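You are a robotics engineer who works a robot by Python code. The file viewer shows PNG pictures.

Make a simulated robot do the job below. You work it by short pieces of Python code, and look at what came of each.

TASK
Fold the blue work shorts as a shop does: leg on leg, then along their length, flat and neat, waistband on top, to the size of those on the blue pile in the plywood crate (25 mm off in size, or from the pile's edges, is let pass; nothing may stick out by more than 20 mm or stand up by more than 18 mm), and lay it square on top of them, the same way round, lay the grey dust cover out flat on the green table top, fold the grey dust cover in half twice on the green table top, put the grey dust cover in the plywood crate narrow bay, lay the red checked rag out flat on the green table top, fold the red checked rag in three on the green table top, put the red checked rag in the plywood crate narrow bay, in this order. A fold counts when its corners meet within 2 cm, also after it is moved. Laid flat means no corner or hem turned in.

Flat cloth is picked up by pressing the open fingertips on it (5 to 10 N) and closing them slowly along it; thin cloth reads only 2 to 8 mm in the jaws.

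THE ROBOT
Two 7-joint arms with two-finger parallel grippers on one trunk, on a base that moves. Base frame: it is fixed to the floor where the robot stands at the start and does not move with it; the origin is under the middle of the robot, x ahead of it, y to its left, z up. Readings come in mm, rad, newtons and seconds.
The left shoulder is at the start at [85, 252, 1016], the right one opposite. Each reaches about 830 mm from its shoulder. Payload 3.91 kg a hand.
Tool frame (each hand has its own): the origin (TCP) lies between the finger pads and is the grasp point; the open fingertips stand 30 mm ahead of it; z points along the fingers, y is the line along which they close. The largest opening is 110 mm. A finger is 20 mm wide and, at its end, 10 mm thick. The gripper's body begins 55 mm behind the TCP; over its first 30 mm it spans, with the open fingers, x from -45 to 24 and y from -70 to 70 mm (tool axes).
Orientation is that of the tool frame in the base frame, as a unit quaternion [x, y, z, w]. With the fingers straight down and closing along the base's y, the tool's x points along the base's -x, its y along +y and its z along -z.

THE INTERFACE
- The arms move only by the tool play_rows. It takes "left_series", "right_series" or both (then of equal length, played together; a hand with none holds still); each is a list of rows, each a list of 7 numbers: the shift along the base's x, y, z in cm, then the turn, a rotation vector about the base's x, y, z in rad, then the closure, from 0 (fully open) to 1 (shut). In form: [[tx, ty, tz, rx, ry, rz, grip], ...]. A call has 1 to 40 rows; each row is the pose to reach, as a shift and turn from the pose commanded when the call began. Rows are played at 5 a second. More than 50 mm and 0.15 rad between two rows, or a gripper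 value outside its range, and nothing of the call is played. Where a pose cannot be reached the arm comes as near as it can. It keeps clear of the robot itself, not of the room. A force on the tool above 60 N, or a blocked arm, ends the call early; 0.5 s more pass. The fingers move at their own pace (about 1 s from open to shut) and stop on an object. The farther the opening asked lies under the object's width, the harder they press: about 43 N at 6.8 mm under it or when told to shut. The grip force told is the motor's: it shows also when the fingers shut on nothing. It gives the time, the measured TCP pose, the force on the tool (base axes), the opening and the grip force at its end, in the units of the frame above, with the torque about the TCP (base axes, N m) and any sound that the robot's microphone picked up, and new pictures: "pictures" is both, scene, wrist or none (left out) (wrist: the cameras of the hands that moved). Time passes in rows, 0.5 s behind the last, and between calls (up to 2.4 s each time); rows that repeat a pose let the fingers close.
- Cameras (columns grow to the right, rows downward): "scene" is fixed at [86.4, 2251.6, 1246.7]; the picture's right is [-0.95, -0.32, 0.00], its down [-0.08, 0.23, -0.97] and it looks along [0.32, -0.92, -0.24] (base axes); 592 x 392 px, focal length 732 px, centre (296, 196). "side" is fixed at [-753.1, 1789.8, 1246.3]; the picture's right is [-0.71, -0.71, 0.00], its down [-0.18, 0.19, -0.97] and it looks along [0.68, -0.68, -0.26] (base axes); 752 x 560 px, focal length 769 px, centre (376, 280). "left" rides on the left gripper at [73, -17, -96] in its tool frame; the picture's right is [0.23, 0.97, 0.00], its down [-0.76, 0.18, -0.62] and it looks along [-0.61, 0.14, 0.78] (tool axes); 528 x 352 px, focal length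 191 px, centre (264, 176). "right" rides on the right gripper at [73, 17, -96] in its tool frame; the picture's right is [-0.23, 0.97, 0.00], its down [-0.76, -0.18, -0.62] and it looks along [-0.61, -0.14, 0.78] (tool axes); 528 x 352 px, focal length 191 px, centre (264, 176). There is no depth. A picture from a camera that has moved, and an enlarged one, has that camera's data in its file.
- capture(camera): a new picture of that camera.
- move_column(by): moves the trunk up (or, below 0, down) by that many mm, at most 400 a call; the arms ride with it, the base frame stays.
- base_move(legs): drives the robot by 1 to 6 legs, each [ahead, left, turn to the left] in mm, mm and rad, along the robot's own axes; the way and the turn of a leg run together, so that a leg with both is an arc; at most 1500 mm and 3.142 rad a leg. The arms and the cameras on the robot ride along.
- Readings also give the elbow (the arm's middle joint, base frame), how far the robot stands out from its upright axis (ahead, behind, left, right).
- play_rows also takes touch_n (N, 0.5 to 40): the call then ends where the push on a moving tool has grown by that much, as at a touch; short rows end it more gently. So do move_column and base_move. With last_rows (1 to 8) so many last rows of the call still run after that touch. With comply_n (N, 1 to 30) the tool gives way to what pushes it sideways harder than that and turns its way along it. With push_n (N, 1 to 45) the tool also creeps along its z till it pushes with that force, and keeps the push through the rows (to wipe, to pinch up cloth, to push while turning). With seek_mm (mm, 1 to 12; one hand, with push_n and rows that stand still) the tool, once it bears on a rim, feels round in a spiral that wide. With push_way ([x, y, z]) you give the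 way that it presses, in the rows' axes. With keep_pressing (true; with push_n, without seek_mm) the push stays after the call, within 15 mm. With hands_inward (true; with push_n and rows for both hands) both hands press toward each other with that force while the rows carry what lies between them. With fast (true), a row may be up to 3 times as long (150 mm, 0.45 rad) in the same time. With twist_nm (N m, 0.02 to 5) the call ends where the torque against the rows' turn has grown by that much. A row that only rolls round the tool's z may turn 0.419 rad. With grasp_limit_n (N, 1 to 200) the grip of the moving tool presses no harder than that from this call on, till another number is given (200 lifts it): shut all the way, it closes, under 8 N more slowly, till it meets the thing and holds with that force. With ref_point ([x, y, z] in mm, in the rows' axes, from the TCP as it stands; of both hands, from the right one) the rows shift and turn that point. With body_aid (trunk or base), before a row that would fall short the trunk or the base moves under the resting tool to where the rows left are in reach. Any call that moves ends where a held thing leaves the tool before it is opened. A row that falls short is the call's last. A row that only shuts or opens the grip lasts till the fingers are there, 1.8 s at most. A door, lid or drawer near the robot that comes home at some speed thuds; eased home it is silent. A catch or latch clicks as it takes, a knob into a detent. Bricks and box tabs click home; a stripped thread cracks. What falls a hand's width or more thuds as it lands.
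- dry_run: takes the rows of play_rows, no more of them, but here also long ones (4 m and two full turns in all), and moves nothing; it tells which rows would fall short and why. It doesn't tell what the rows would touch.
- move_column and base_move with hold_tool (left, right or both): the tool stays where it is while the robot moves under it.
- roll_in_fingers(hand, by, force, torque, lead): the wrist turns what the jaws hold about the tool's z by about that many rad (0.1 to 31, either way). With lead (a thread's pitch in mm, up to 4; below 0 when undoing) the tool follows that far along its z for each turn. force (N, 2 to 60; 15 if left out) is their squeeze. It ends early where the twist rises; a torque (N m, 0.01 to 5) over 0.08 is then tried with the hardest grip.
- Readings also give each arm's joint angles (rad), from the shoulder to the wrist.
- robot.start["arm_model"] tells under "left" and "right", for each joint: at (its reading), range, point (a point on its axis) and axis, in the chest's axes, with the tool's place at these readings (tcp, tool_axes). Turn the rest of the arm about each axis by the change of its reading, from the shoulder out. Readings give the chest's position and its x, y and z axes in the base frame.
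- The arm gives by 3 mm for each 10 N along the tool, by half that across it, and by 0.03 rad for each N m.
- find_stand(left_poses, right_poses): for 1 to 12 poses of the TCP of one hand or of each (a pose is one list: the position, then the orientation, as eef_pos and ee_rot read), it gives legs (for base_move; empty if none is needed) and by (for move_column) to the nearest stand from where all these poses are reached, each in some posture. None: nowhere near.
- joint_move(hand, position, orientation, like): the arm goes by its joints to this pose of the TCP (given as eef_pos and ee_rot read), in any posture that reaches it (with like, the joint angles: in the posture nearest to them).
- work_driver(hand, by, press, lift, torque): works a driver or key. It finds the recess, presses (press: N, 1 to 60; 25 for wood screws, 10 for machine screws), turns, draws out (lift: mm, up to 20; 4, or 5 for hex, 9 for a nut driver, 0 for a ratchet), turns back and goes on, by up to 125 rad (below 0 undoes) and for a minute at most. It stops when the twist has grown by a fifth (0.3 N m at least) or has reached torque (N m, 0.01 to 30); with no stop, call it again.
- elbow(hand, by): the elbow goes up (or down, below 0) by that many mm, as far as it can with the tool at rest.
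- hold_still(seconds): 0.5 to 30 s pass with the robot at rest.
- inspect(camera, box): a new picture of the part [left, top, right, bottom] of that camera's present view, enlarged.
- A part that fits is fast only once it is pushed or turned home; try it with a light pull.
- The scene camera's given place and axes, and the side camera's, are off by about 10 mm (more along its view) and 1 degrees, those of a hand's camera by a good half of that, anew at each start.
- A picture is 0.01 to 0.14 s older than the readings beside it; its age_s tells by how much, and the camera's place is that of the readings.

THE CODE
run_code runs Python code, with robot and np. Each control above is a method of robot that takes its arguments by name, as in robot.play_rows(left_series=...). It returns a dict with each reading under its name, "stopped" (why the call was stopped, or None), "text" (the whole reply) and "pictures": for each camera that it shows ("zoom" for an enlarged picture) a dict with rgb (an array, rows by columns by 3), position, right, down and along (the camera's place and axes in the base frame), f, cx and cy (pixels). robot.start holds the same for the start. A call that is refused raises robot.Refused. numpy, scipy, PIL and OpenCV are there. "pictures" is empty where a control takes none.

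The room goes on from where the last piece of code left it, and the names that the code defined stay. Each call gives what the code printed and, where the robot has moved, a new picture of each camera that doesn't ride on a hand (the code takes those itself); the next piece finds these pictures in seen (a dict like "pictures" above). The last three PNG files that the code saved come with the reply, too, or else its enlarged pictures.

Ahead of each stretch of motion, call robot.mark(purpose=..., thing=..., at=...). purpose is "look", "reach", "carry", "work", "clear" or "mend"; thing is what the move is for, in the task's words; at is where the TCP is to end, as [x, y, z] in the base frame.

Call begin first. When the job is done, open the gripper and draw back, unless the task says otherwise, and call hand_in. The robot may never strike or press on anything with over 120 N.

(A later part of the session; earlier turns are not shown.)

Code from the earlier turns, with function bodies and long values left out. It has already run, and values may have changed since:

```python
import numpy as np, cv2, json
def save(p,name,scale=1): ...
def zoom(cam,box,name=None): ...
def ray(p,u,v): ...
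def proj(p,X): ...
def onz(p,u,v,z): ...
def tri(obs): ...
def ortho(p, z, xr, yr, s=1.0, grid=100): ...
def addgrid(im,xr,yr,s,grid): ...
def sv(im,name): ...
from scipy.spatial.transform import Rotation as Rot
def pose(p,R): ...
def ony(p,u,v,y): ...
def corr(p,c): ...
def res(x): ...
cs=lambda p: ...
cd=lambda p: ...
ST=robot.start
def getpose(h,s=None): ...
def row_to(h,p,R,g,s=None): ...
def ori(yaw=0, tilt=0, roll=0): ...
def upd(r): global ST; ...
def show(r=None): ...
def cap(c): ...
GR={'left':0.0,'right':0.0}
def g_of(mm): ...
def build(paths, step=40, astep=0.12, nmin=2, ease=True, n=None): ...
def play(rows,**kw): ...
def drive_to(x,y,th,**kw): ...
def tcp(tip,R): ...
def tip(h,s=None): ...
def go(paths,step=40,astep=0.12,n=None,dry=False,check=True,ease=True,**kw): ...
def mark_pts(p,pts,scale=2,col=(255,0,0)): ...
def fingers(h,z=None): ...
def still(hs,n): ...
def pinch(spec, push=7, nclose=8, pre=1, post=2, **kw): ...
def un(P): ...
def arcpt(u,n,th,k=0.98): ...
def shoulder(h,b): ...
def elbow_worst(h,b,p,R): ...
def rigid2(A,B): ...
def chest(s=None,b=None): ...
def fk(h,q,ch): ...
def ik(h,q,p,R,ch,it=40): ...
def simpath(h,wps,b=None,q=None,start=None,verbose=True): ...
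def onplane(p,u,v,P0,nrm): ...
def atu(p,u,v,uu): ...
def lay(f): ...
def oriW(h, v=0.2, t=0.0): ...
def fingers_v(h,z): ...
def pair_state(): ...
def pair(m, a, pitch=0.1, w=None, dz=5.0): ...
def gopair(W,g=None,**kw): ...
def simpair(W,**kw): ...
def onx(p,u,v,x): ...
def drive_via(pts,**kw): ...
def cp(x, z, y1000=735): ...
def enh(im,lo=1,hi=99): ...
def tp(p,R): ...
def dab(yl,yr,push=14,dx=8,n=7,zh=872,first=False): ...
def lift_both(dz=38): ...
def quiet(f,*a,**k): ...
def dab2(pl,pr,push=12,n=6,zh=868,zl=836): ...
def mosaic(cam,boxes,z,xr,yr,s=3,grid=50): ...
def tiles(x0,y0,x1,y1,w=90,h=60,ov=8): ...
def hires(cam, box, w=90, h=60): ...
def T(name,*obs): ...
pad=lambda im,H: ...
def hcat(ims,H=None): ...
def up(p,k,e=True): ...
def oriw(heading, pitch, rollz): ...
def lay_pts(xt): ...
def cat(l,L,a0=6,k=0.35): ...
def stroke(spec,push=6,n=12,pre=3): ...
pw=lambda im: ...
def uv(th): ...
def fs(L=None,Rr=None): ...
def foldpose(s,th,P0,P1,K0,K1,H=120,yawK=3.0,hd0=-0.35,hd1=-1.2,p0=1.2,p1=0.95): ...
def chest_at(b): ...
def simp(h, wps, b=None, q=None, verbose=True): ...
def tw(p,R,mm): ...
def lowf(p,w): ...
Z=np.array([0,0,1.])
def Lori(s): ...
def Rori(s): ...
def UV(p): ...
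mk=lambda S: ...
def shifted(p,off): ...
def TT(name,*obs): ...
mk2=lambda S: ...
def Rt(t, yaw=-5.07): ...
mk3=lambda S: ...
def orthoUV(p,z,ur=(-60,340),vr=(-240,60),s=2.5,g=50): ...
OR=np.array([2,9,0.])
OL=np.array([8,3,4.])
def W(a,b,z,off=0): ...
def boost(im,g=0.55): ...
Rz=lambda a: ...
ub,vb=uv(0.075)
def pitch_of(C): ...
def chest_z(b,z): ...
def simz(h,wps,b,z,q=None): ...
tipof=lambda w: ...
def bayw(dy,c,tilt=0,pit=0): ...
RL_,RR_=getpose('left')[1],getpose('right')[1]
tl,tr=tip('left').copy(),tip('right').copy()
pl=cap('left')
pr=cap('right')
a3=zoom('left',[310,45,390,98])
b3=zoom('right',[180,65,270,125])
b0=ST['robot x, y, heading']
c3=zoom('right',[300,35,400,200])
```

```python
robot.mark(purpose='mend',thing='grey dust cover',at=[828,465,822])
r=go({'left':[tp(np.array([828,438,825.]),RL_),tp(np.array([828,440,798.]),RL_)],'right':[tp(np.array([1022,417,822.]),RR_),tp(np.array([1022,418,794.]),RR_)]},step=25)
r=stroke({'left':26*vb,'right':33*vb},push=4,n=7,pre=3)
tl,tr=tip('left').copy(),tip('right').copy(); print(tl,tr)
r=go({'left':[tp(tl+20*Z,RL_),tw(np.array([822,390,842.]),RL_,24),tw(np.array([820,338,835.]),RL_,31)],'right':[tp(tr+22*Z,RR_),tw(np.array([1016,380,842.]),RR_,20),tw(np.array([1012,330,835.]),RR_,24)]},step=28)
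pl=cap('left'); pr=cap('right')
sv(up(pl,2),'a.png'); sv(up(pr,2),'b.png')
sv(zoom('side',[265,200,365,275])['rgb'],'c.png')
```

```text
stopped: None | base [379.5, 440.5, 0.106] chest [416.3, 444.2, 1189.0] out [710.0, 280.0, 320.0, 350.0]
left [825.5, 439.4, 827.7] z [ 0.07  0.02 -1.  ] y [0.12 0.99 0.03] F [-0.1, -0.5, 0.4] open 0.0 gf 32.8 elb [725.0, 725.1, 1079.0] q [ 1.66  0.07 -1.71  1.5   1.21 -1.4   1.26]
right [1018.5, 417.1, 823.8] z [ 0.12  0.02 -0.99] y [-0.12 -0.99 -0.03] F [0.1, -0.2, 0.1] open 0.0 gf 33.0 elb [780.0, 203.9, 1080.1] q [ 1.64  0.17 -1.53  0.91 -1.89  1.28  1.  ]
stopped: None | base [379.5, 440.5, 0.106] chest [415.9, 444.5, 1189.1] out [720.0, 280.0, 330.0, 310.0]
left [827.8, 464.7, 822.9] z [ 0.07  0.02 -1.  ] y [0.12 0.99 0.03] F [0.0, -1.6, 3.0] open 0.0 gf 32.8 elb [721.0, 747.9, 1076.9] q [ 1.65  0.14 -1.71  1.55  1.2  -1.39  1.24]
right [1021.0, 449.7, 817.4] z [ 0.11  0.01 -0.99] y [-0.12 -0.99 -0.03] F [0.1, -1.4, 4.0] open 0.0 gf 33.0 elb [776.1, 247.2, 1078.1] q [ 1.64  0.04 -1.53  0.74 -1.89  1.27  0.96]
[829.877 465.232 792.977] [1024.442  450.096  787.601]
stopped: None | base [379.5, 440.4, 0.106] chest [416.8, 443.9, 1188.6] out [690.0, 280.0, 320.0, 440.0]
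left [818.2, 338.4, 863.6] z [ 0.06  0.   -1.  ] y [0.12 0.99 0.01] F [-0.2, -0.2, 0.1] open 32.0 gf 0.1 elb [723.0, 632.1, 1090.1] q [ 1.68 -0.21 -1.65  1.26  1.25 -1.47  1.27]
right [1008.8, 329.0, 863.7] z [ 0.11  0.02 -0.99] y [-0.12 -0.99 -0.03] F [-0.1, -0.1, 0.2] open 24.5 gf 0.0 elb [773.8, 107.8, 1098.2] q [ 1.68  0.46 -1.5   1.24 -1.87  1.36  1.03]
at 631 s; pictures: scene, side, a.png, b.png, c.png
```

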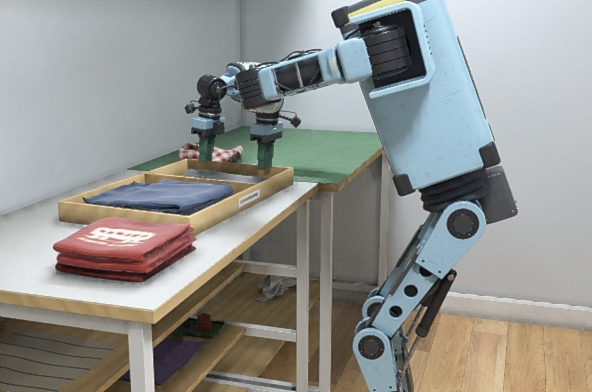

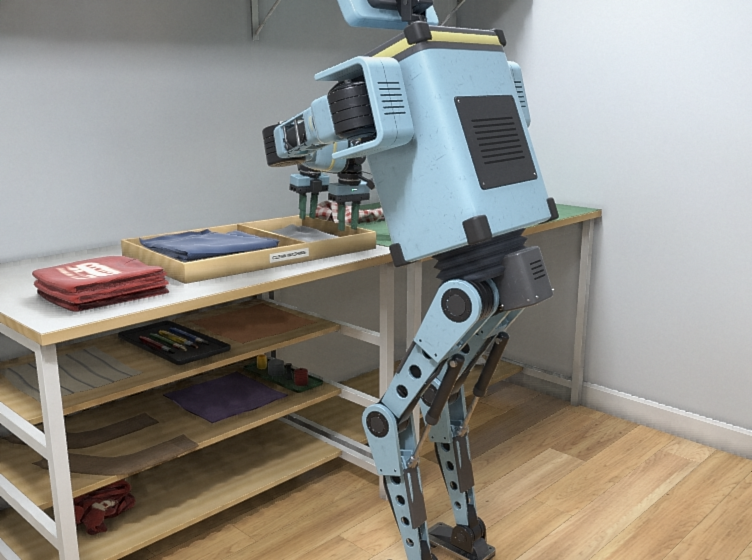

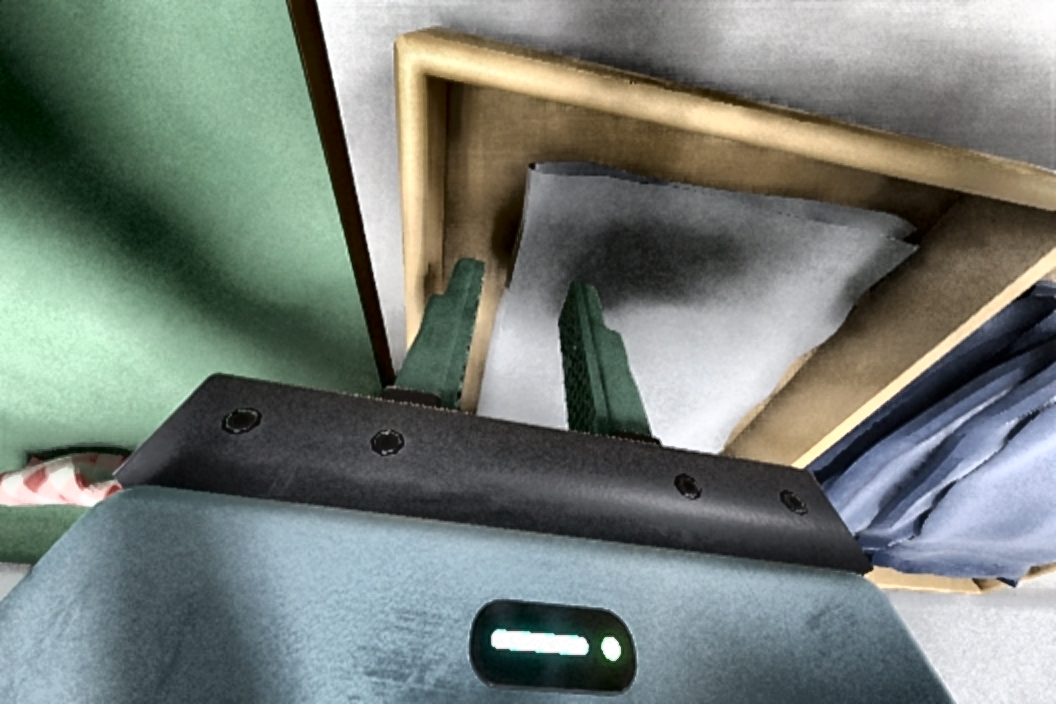

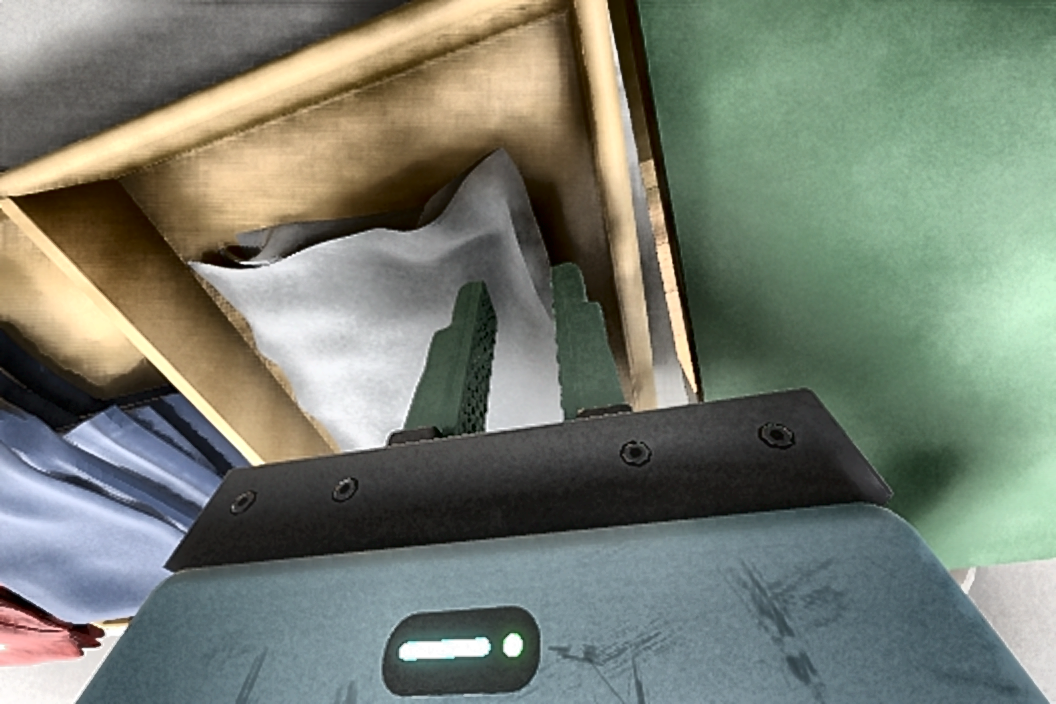

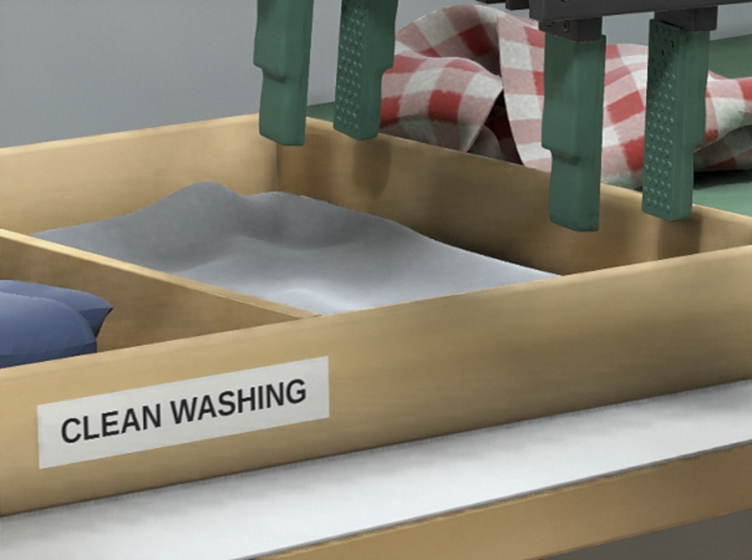

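```python
for z in (792,800): print(z,'L',[onz(pl,u_/2,v_/2,z).round(0)[:2] for u_,v_ in [(528,170),(522,225),(508,285),(480,410)]])
for z in (786,795,803): print(z,'R',[onz(pr,u_/2,v_/2,z).round(0)[:2] for u_,v_ in [(502,148),(524,180),(540,230),(551,262),(498,190),(515,260),(528,310)]])
print([onz(pl,u_/2,v_/2,830).round(0)[:2] for u_,v_ in [(428,80),(428,260)]],[onz(pr,u_/2,v_/2,823).round(0)[:2] for u_,v_ in [(577,20),(610,220),(637,400)]])
print(tip('left'),tip('right'))
c3=zoom('right',[200,60,320,180]); sv(up(c3,2),'a.png')
c4=zoom('left',[215,65,315,165]); sv(up(c4,2),'b.png')
```

```text
792 L [array([786., 335.]), array([809., 335.]), array([841., 331.]), array([939., 319.])]
800 L [array([784., 335.]), array([806., 335.]), array([836., 331.]), array([929., 320.])]
786 R [array([1061.,  327.]), array([1046.,  322.]), array([1024.,  323.]), array([1007.,  323.]), array([1046.,  335.]), array([1014.,  339.]), array([987., 342.])]
795 R [array([1062.,  326.]), array([1048.,  321.]), array([1026.,  322.]), array([1010.,  322.]), array([1048.,  333.]), array([1017.,  337.]), array([991., 340.])]
803 R [array([1062.,  325.]), array([1048.,  320.]), array([1028.,  321.]), array([1013.,  321.]), array([1048.,  332.]), array([1019.,  336.]), array([994., 338.])]
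[array([756., 305.]), array([810., 301.])] [array([1085.,  289.]), array([1028.,  293.]), array([942., 301.])]
[819.95  338.533 833.651] [1012.19   329.516  833.897]
at 631 s; pictures: a.png, b.png
```

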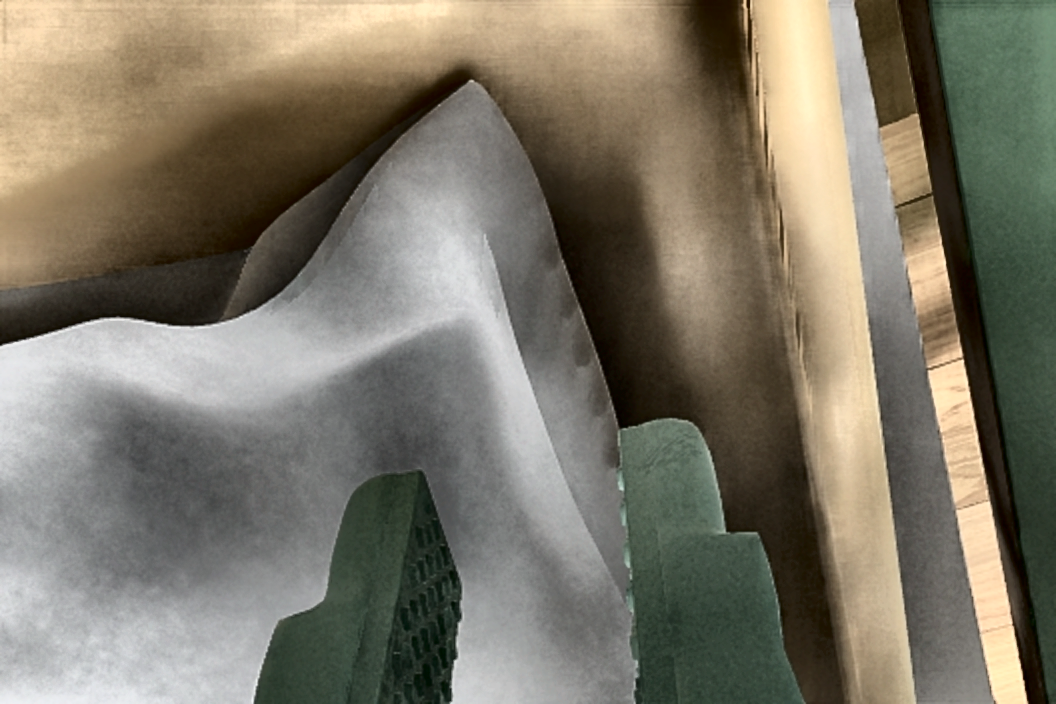

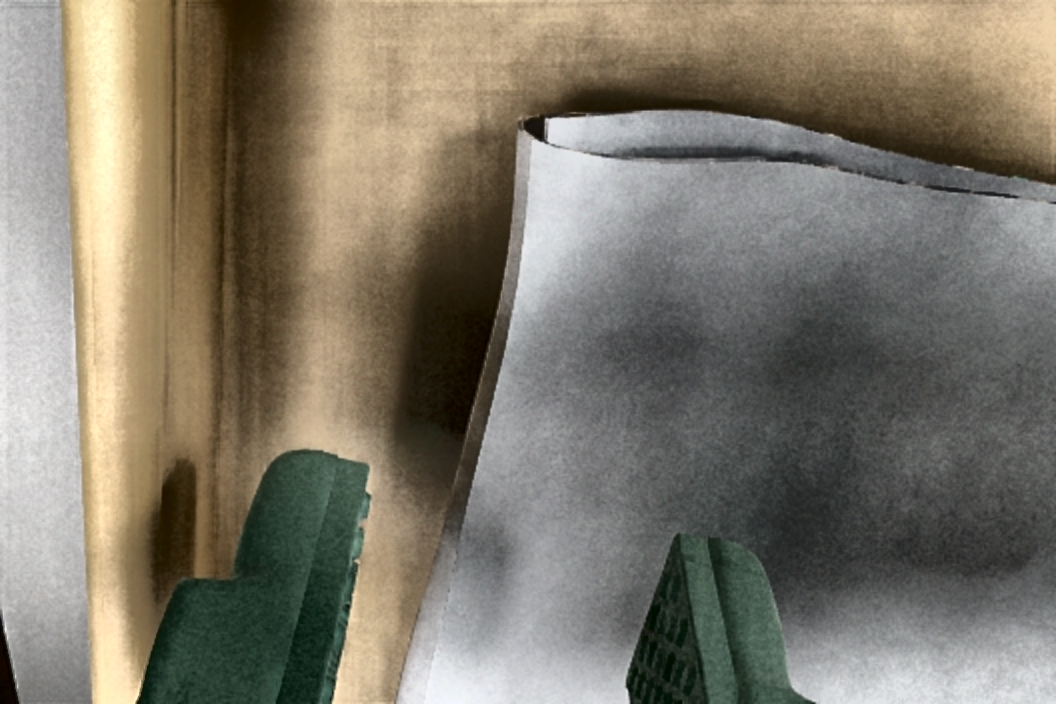

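```python
zs=cd(zoom('side',[280,215,340,260])); zc=cs(zoom('scene',[180,150,250,196]))
def marks(p,pts,k=1):
    im=np.ascontiguousarray(boost(p['rgb'],0.8)).copy()
    if k!=1: im=cv2.resize(im,None,fx=k,fy=k,interpolation=cv2.INTER_CUBIC)
    for P_,col in pts:
        u_,v_=proj(p,np.array(P_,float))*k; cv2.circle(im,(int(round(u_)),int(round(v_))),2,col,-1)
    return im
pts=[((x_-2,337-9+ (1014-x_)*0.075,z_),{790:(255,0,0),800:(0,255,0),810:(0,0,255)}[z_]) for x_ in (950,980,1012,1040) for z_ in (790,800,810)]
tr=tip('right'); yv=getpose('right')[1].apply([0,1,0])
pts+=[(tr-OR+s*12*yv,(255,255,0)) for s in (-1,1)]
sv(marks(zs,pts,1.4),'a.png'); sv(marks(zc,pts,1.7),'b.png')
```

```text
at 631 s; pictures: a.png, b.png
```

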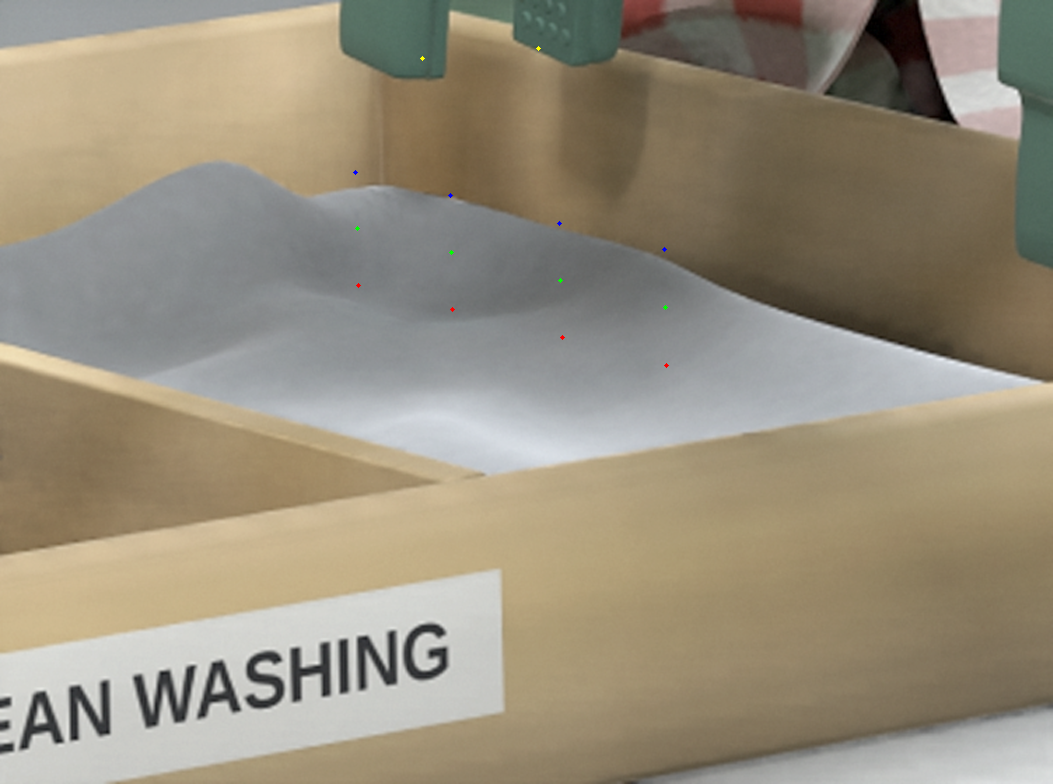

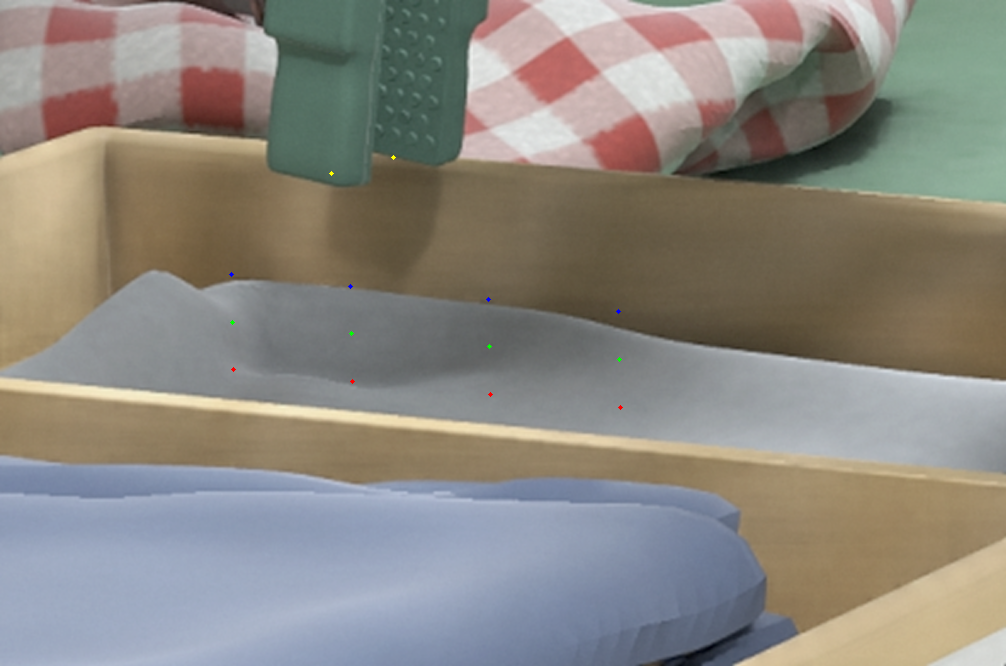

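```python
robot.mark(purpose='mend',thing='grey dust cover',at=[820,350,823])
r=go({'left':[tw(np.array([820,337,799.]),RL_,31)],'right':[tw(np.array([1011,335.5,797.5]),RR_,24)]},step=15)
print(tip('left'),tip('right'))
r=pinch({'left':14*vb},push=3.5,nclose=10,pre=2,post=1,push_way=[0,0,-1])
g0=GR['right']; play({'right_series':[[0,0,0,0,0,0,g0+(1-g0)*f] for f in (0.25,0.5,0.75,1,1)]}); show()
print(tip('left'),tip('right'))
pl=cap('left'); pr=cap('right')
sv(up(zoom('left',[190,70,340,170]),2),'a.png'); sv(up(zoom('right',[180,70,330,170]),2),'b.png')
```

```text
stopped: None | base [379.5, 440.5, 0.106] chest [417.0, 444.1, 1188.4] out [690.0, 280.0, 320.0, 430.0]
left [817.9, 336.5, 828.0] z [ 0.06  0.02 -1.  ] y [0.13 0.99 0.02] F [0.2, -0.7, 0.3] open 32.0 gf 0.0 elb [717.1, 623.1, 1076.1] q [ 1.63 -0.24 -1.7   1.2   1.23 -1.41  1.25]
right [1008.3, 335.4, 827.5] z [ 0.11  0.02 -0.99] y [-0.12 -0.99 -0.03] F [0.0, 0.0, 0.3] open 24.5 gf 0.0 elb [772.1, 120.0, 1081.1] q [ 1.63  0.42 -1.52  1.18 -1.9   1.3   1.02]
[819.795 336.978 798.064] [1011.69   335.916  797.697]
stopped: None | base [379.5, 440.5, 0.106] chest [416.7, 444.0, 1188.5] out [690.0, 280.0, 320.0, 430.0]
left [818.8, 350.1, 822.1] z [ 0.07  0.02 -1.  ] y [0.12 0.99 0.03] F [-1.0, -1.3, 3.3] open 2.9 gf 43.7 elb [718.1, 635.9, 1071.9] q [ 1.62 -0.19 -1.71  1.24  1.21 -1.4   1.26]
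right [1007.7, 335.8, 827.0] z [ 0.11  0.02 -0.99] y [-0.12 -0.99 -0.03] F [-0.1, -0.1, 0.3] open 24.5 gf 0.1 elb [771.9, 120.2, 1080.1] q [ 1.63  0.42 -1.52  1.18 -1.9   1.3   1.02]
stopped: None | base [379.5, 440.5, 0.106] chest [416.7, 444.1, 1188.5] out [690.0, 280.0, 320.0, 430.0]
left [819.0, 350.3, 822.1] z [ 0.07  0.02 -1.  ] y [0.12 0.99 0.03] F [-0.8, -1.2, 3.0] open 2.9 gf 42.6 elb [718.1, 635.9, 1071.9] q [ 1.62 -0.19 -1.71  1.24  1.21 -1.4   1.26]
right [1007.3, 335.5, 826.8] z [ 0.12  0.02 -0.99] y [-0.12 -0.99 -0.03] F [-0.1, -0.2, 0.0] open 1.8 gf 42.4 elb [772.0, 119.0, 1080.1] q [ 1.63  0.42 -1.52  1.18 -1.9   1.3   1.02]
[821.14  350.89  792.182] [1010.753  336.012  797.004]
at 638 s; pictures: scene, side, a.png, b.png
```

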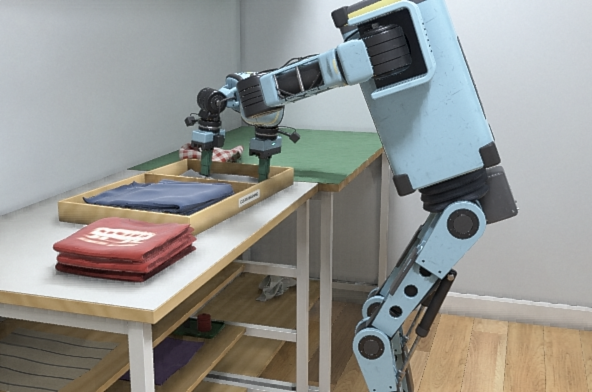

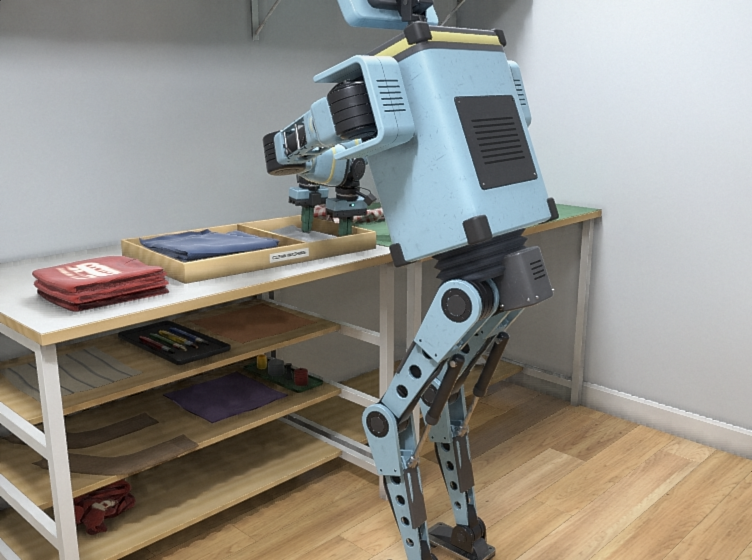

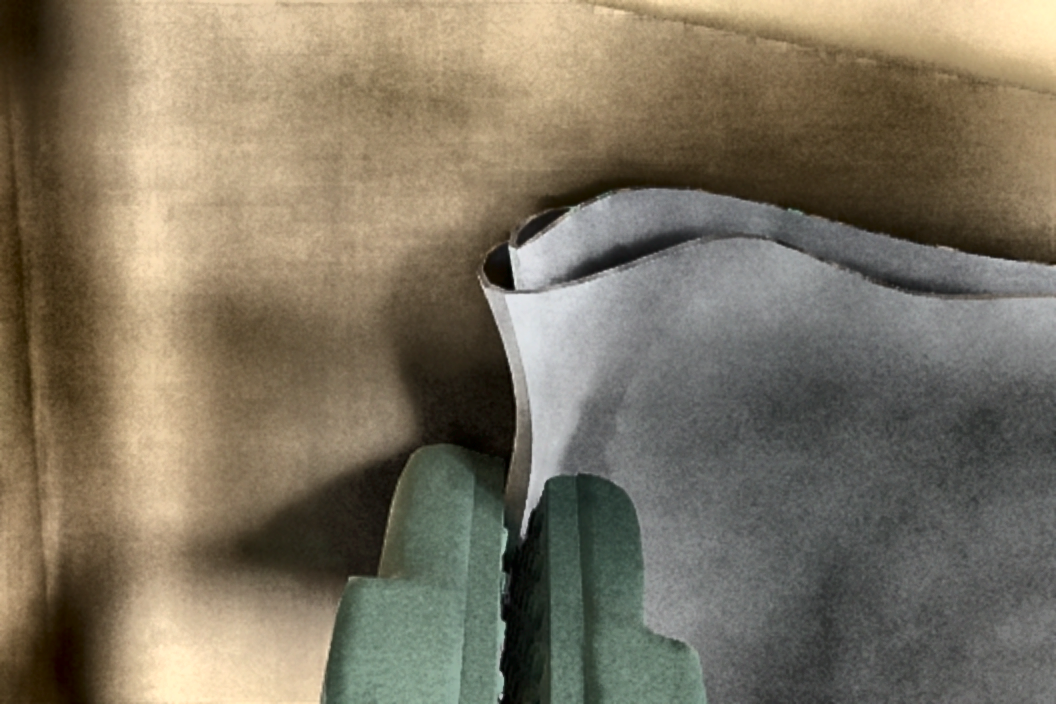

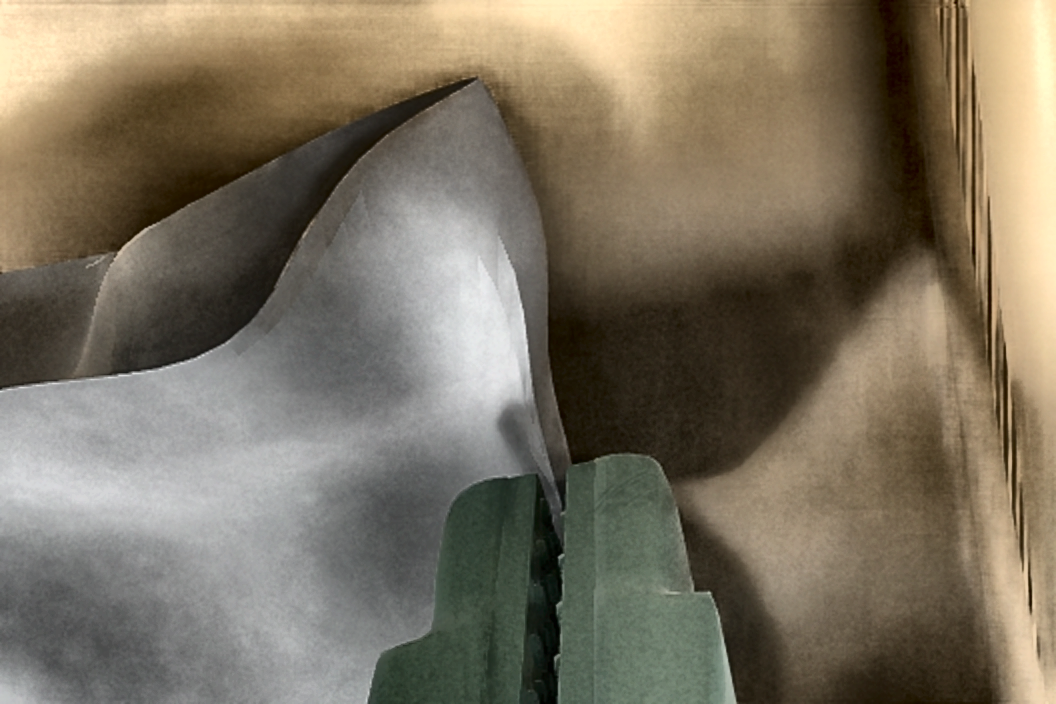

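```python
AL=np.array([818.,301.,7.]); AR=np.array([1007.8,291.,0.])
def rimw(s,z,tilt=0,pit=0):
    return tp(AL+s*vb+z*Z,Rot.from_rotvec(tilt*ub)*RL_),tp(AR+s*vb+z*Z,Rot.from_rotvec(tilt*ub-pit*vb)*RR_)
def seq(L):
    w=[rimw(*x) for x in L]; return {'left':[x[0] for x in w],'right':[x[1] for x in w]}
upl=[(52,815,0),(75,880,0),(85,945,-0.03),(60,1003,-0.08),(-20,1005,-0.16)]
drw=[(-22,960,-0.16),(10,952,-0.16),(50,938,-0.16),(90,905,-0.16),(120,860,-0.16,0.03),(145,822,-0.16,0.05),(170,800,-0.16,0.06),(190,793,-0.14,0.06)]
print(go(seq(upl+drw),step=35,dry=True))
robot.mark(purpose='mend',thing='grey dust cover',at=[817,281,1040])
r=go(seq(upl),step=22)
sv(zoom('scene',[150,85,310,190])['rgb'],'a.png'); sv(zoom('side',[260,130,410,245])['rgb'],'b.png')
sv(hcat([up(zoom('left',[200,60,340,170]),1.3),up(zoom('right',[190,60,330,170]),1.3)]),'c.png')
```

```text
DRY 21 every row is in reach
True
stopped: None | base [379.5, 440.4, 0.106] chest [417.1, 443.9, 1187.6] out [680.0, 280.0, 320.0, 470.0]
left [814.9, 285.6, 1039.7] z [ 0.05 -0.15 -0.99] y [ 0.13  0.98 -0.14] F [0.1, -0.4, -0.5] open 2.9 gf 43.0 elb [730.9, 609.0, 1177.1] q [ 1.93 -0.29 -1.39  1.26  1.45 -1.59  1.3 ]
right [1004.0, 275.6, 1034.0] z [ 0.1  -0.15 -0.98] y [-0.11 -0.98  0.14] F [0.2, -0.1, 0.1] open 1.8 gf 43.4 elb [776.0, 80.0, 1184.0] q [ 1.96  0.55 -1.44  1.36 -1.77  1.75  0.99]
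at 642 s; pictures: scene, side, a.png, b.png, c.png
```

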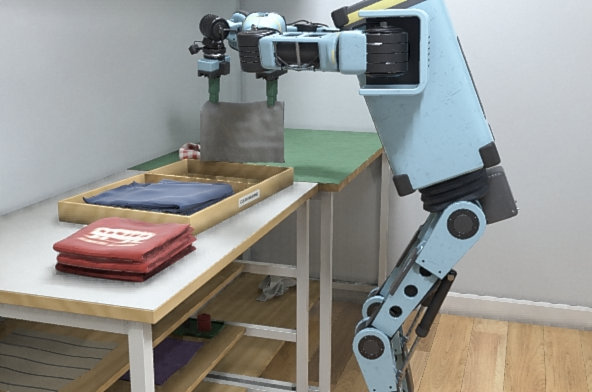

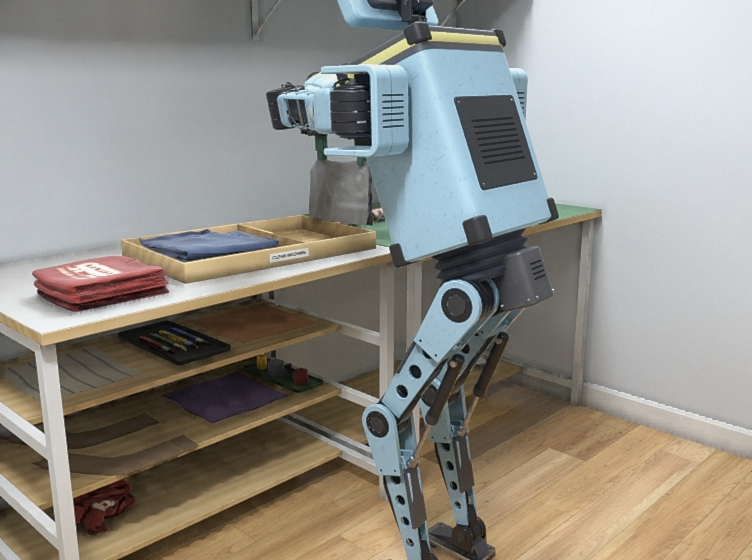

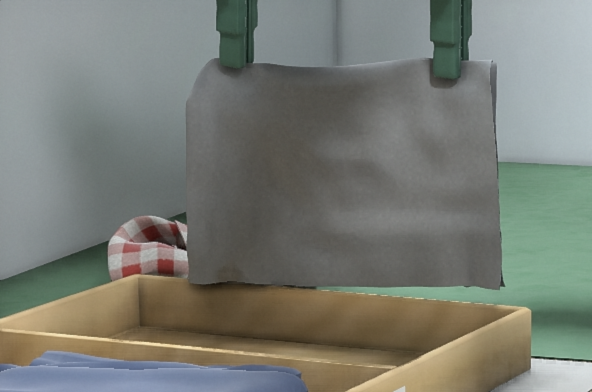

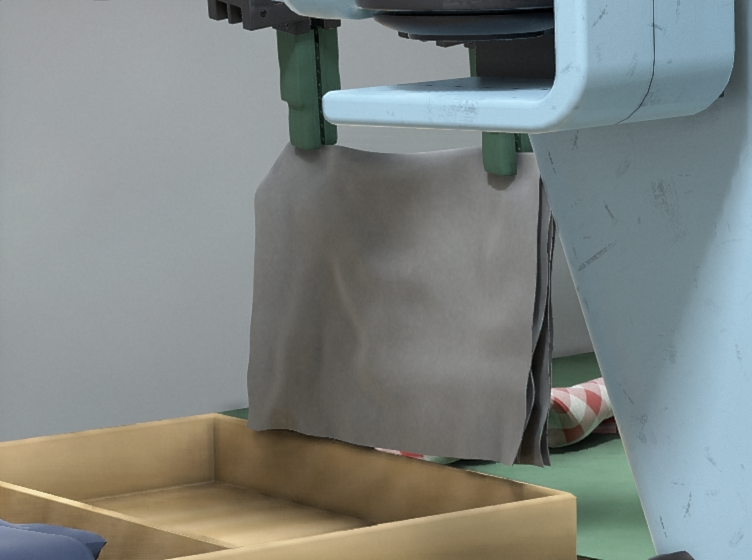

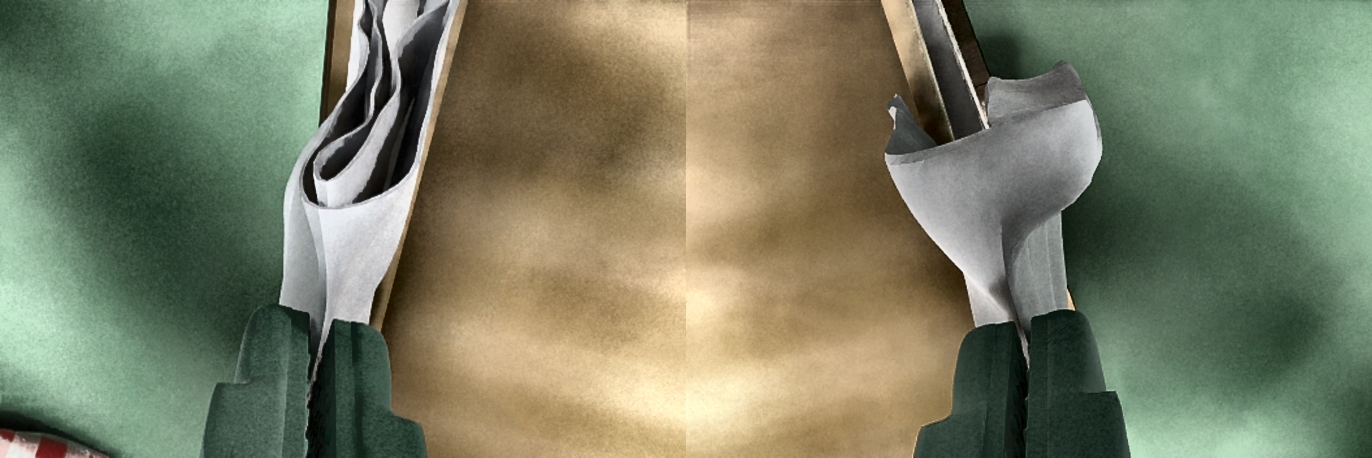

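```python
zl=zoom('left',[240,20,320,100]); zr=zoom('right',[215,55,305,115])
zs=cd(zoom('side',[350,205,385,231])); zc=cs(zoom('scene',[268,148,298,168]))
sv(hcat([up(zl,1.4),up(zr,1.4)]),'a.png'); sv(boost(zs['rgb'],0.8),'b.png'); sv(boost(zc['rgb'],0.8),'c.png')
print(tip('left'),tip('right'))
```

```text
[ 816.546  281.242 1010.064] [1006.886  271.204 1004.465]
at 644 s; pictures: a.png, b.png, c.png
```

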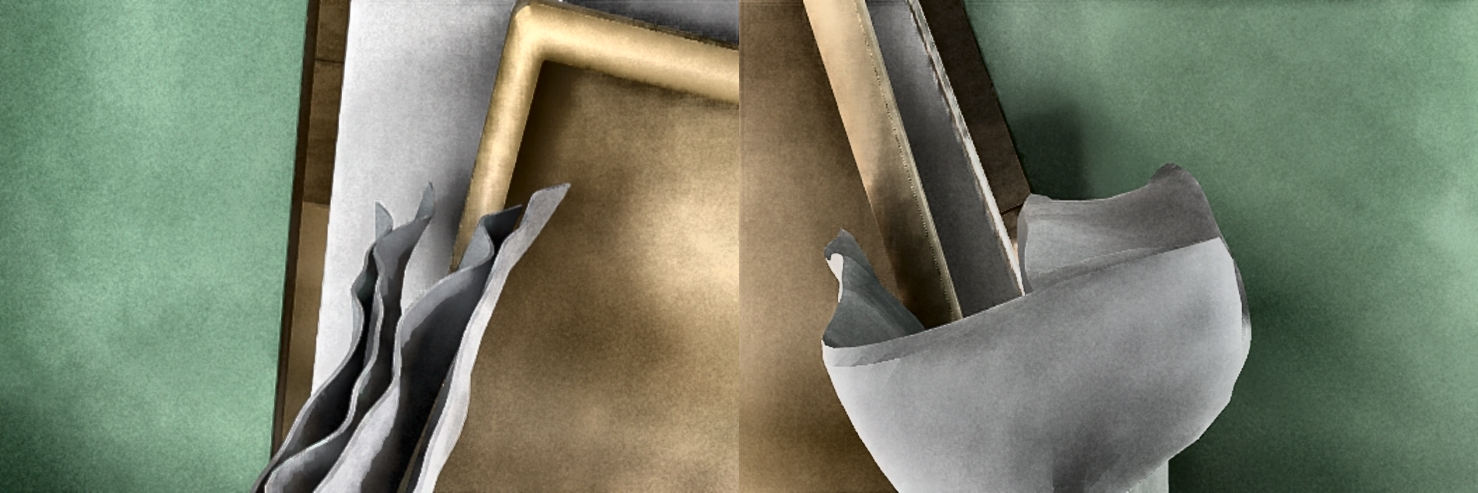

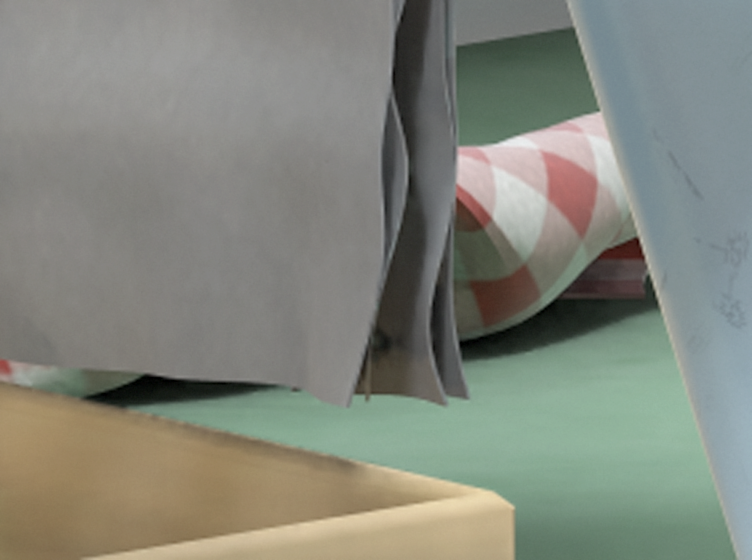

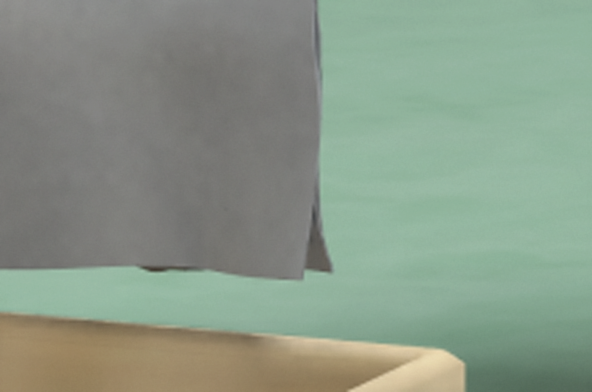

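```python
zls=shifted(zl,-OL) if False else zl
zL=shifted(zl,OL)
for n,(ul,vl),(us,vs) in [(1,(570,184),(349,405)),(2,(523,204),(367,401)),(3,(430,183),(445,405)),(4,(378,201),(468,399))]:
    T(str(n),(zL,1.4,ul,vl),(zs,1,us,vs))
T('1 with scene',(zs,1,349,405),(zc,1,303,280))
print([onz(zr,u_/1.4,v_/1.4,840).round(0) for u_,v_ in [(844-739,230),(1030-739,195),(1172-739,165)]])
```

```text
1 (array([763.6, 311.6, 842.5]), [2.5, 2.5])
2 (array([768.1, 303.2, 841.5]), [2.4, 2.4])
3 (array([767.5, 284. , 838.4]), [2.7, 2.7])
4 (array([772. , 273.8, 837.6]), [2.7, 2.7])
1 with scene (array([768.2, 310.7, 842.2]), [0.1, 0.1])
[array([1050.,  292.,  840.]), array([1044.,  260.,  840.]), array([1040.,  236.,  840.])]
at 644 s; pictures: none, as the robot has not moved
```

```python
AL[0]+=7; AR[0]+=7
drw1=[(-48,1000,-0.24),(-48,972,-0.24),(-30,955,-0.22),(15,950,-0.2),(55,935,-0.18)]
drw2=[(90,905,-0.16),(118,862,-0.16,0.03),(143,822,-0.16,0.05),(170,800,-0.16,0.06),(190,793,-0.14,0.06)]
print(go(seq(drw1+drw2),step=35,dry=True))
robot.mark(purpose='carry',thing='grey dust cover',at=[839,495,830])
r=go(seq(drw1),step=16)
sv(zoom('side',[260,150,410,265])['rgb'],'a.png')
sv(hcat([up(zoom('left',[170,20,340,170]),1.3),up(zoom('right',[210,40,380,190]),1.3)]),'b.png')
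```

```text
DRY 13 left hand would fall short: row 1, 2 (row 1: the arm would meet the robot's body; short by 18.0 mm and 0.035 rad; another posture of the arm reaches the last pose; with body_aid the robot looks for a place from which the rows are in reach)
False
DRY 12 left hand would fall short: row 1, 2, 3, 4 (row 1: the arm would meet the robot's body; short by 8.0 mm and 0.017 rad; another posture of the arm reaches the last pose; with body_aid the robot looks for a place from which the rows are in reach)
Traceback (most recent call last):
  File "code284", line 6, in <module>
    r=go(seq(drw1),step=16)
  File "code19", line 11, in go
    raise RuntimeError('not in reach')
RuntimeError: not in reach
at 644 s; pictures: scene, side
```

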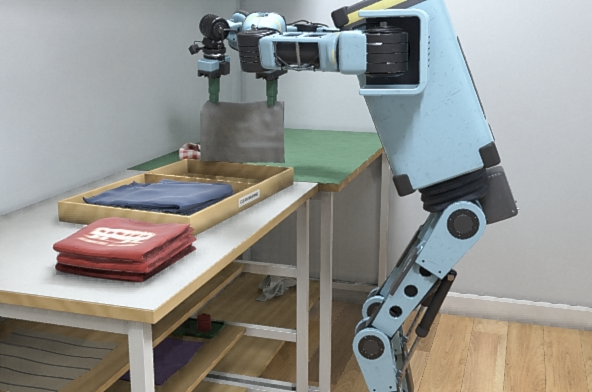

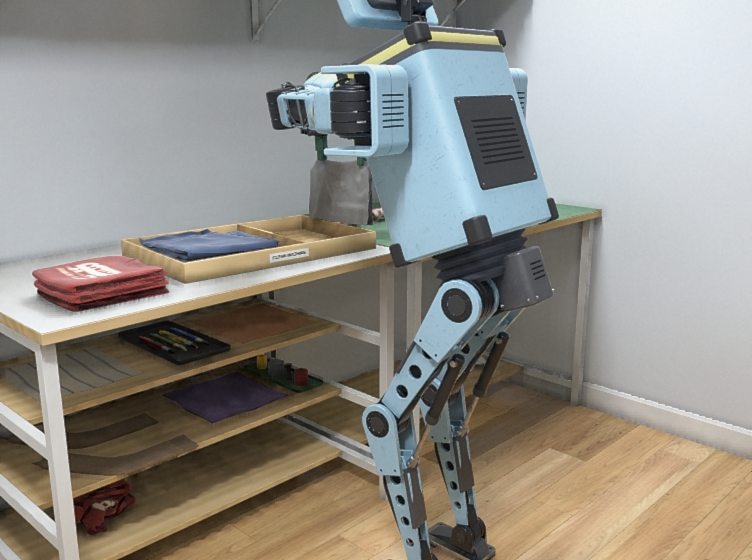

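```python
for s_,t_ in [(-48,-0.16),(-48,-0.32),(-48,-0.4),(-42,-0.24),(-42,-0.3)]:
    L_=[(s_,1000,t_),(s_,972,t_),(-30,955,t_),(15,950,-0.2),(55,935,-0.18)]
    print(s_,t_,end=' '); go(seq(L_),step=16,dry=True)
```

```text
-48 -0.16 DRY 13 left hand would fall short: row 1, 2, 3, 4, 5, 6 (row 1: the arm would meet the robot's body; short by 10.0 mm and 0.0 rad; another posture of the arm reaches the last pose; with body_aid the robot looks for a place from which the rows are in reach)
-48 -0.32 DRY 12 every row is in reach
-48 -0.4 DRY 12 every row is in reach
-42 -0.24 DRY 12 left hand would fall short: row 1, 2, 3 (row 1: the arm would meet the robot's body; short by 6.0 mm and 0.017 rad; another posture of the arm reaches the last pose; with body_aid the robot looks for a place from which the rows are in reach)
-42 -0.3 DRY 11 every row is in reach
at 644 s; pictures: scene, side
```

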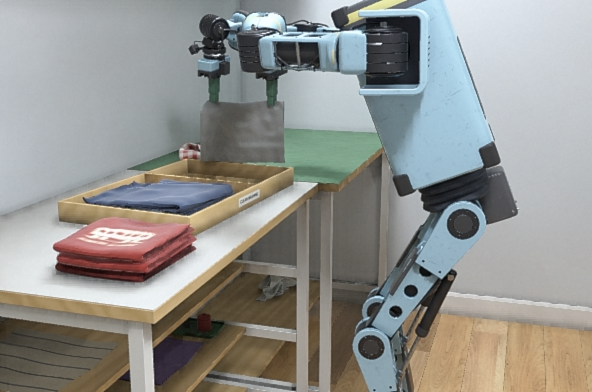

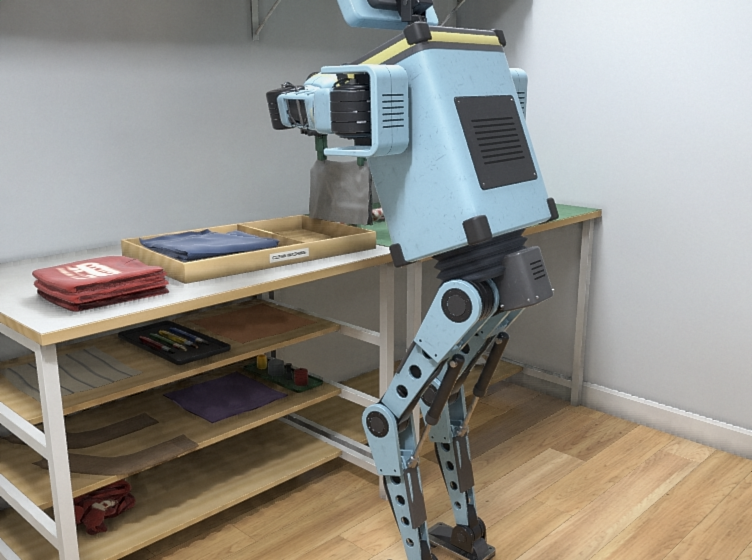

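```python
drw1=[(-48,1000,-0.34),(-48,972,-0.34),(-30,955,-0.32),(15,950,-0.26),(55,935,-0.22)]
robot.mark(purpose='carry',thing='grey dust cover',at=[839,495,830])
r=go(seq(drw1),step=16)
sv(zoom('side',[260,150,410,265])['rgb'],'a.png')
sv(hcat([up(zoom('left',[170,20,340,170]),1.3),up(zoom('right',[210,40,380,190]),1.3)]),'b.png')
```

```text
stopped: None | base [379.6, 440.5, 0.106] chest [416.7, 444.2, 1189.2] out [700.0, 280.0, 310.0, 390.0]
left [827.4, 362.4, 972.4] z [ 0.04 -0.2  -0.98] y [ 0.12  0.97 -0.2 ] F [0.0, -0.6, -0.3] open 2.9 gf 43.4 elb [737.0, 697.0, 1127.3] q [ 1.78 -0.02 -1.44  1.51  1.38 -1.48  1.28]
right [1015.5, 352.2, 964.2] z [ 0.1  -0.21 -0.97] y [-0.12 -0.97  0.19] F [0.2, -0.1, -0.1] open 1.8 gf 42.9 elb [792.9, 159.0, 1155.9] q [ 1.87  0.31 -1.52  1.15 -1.85  1.67  1.05]
at 647 s; pictures: scene, side, a.png, b.png
```

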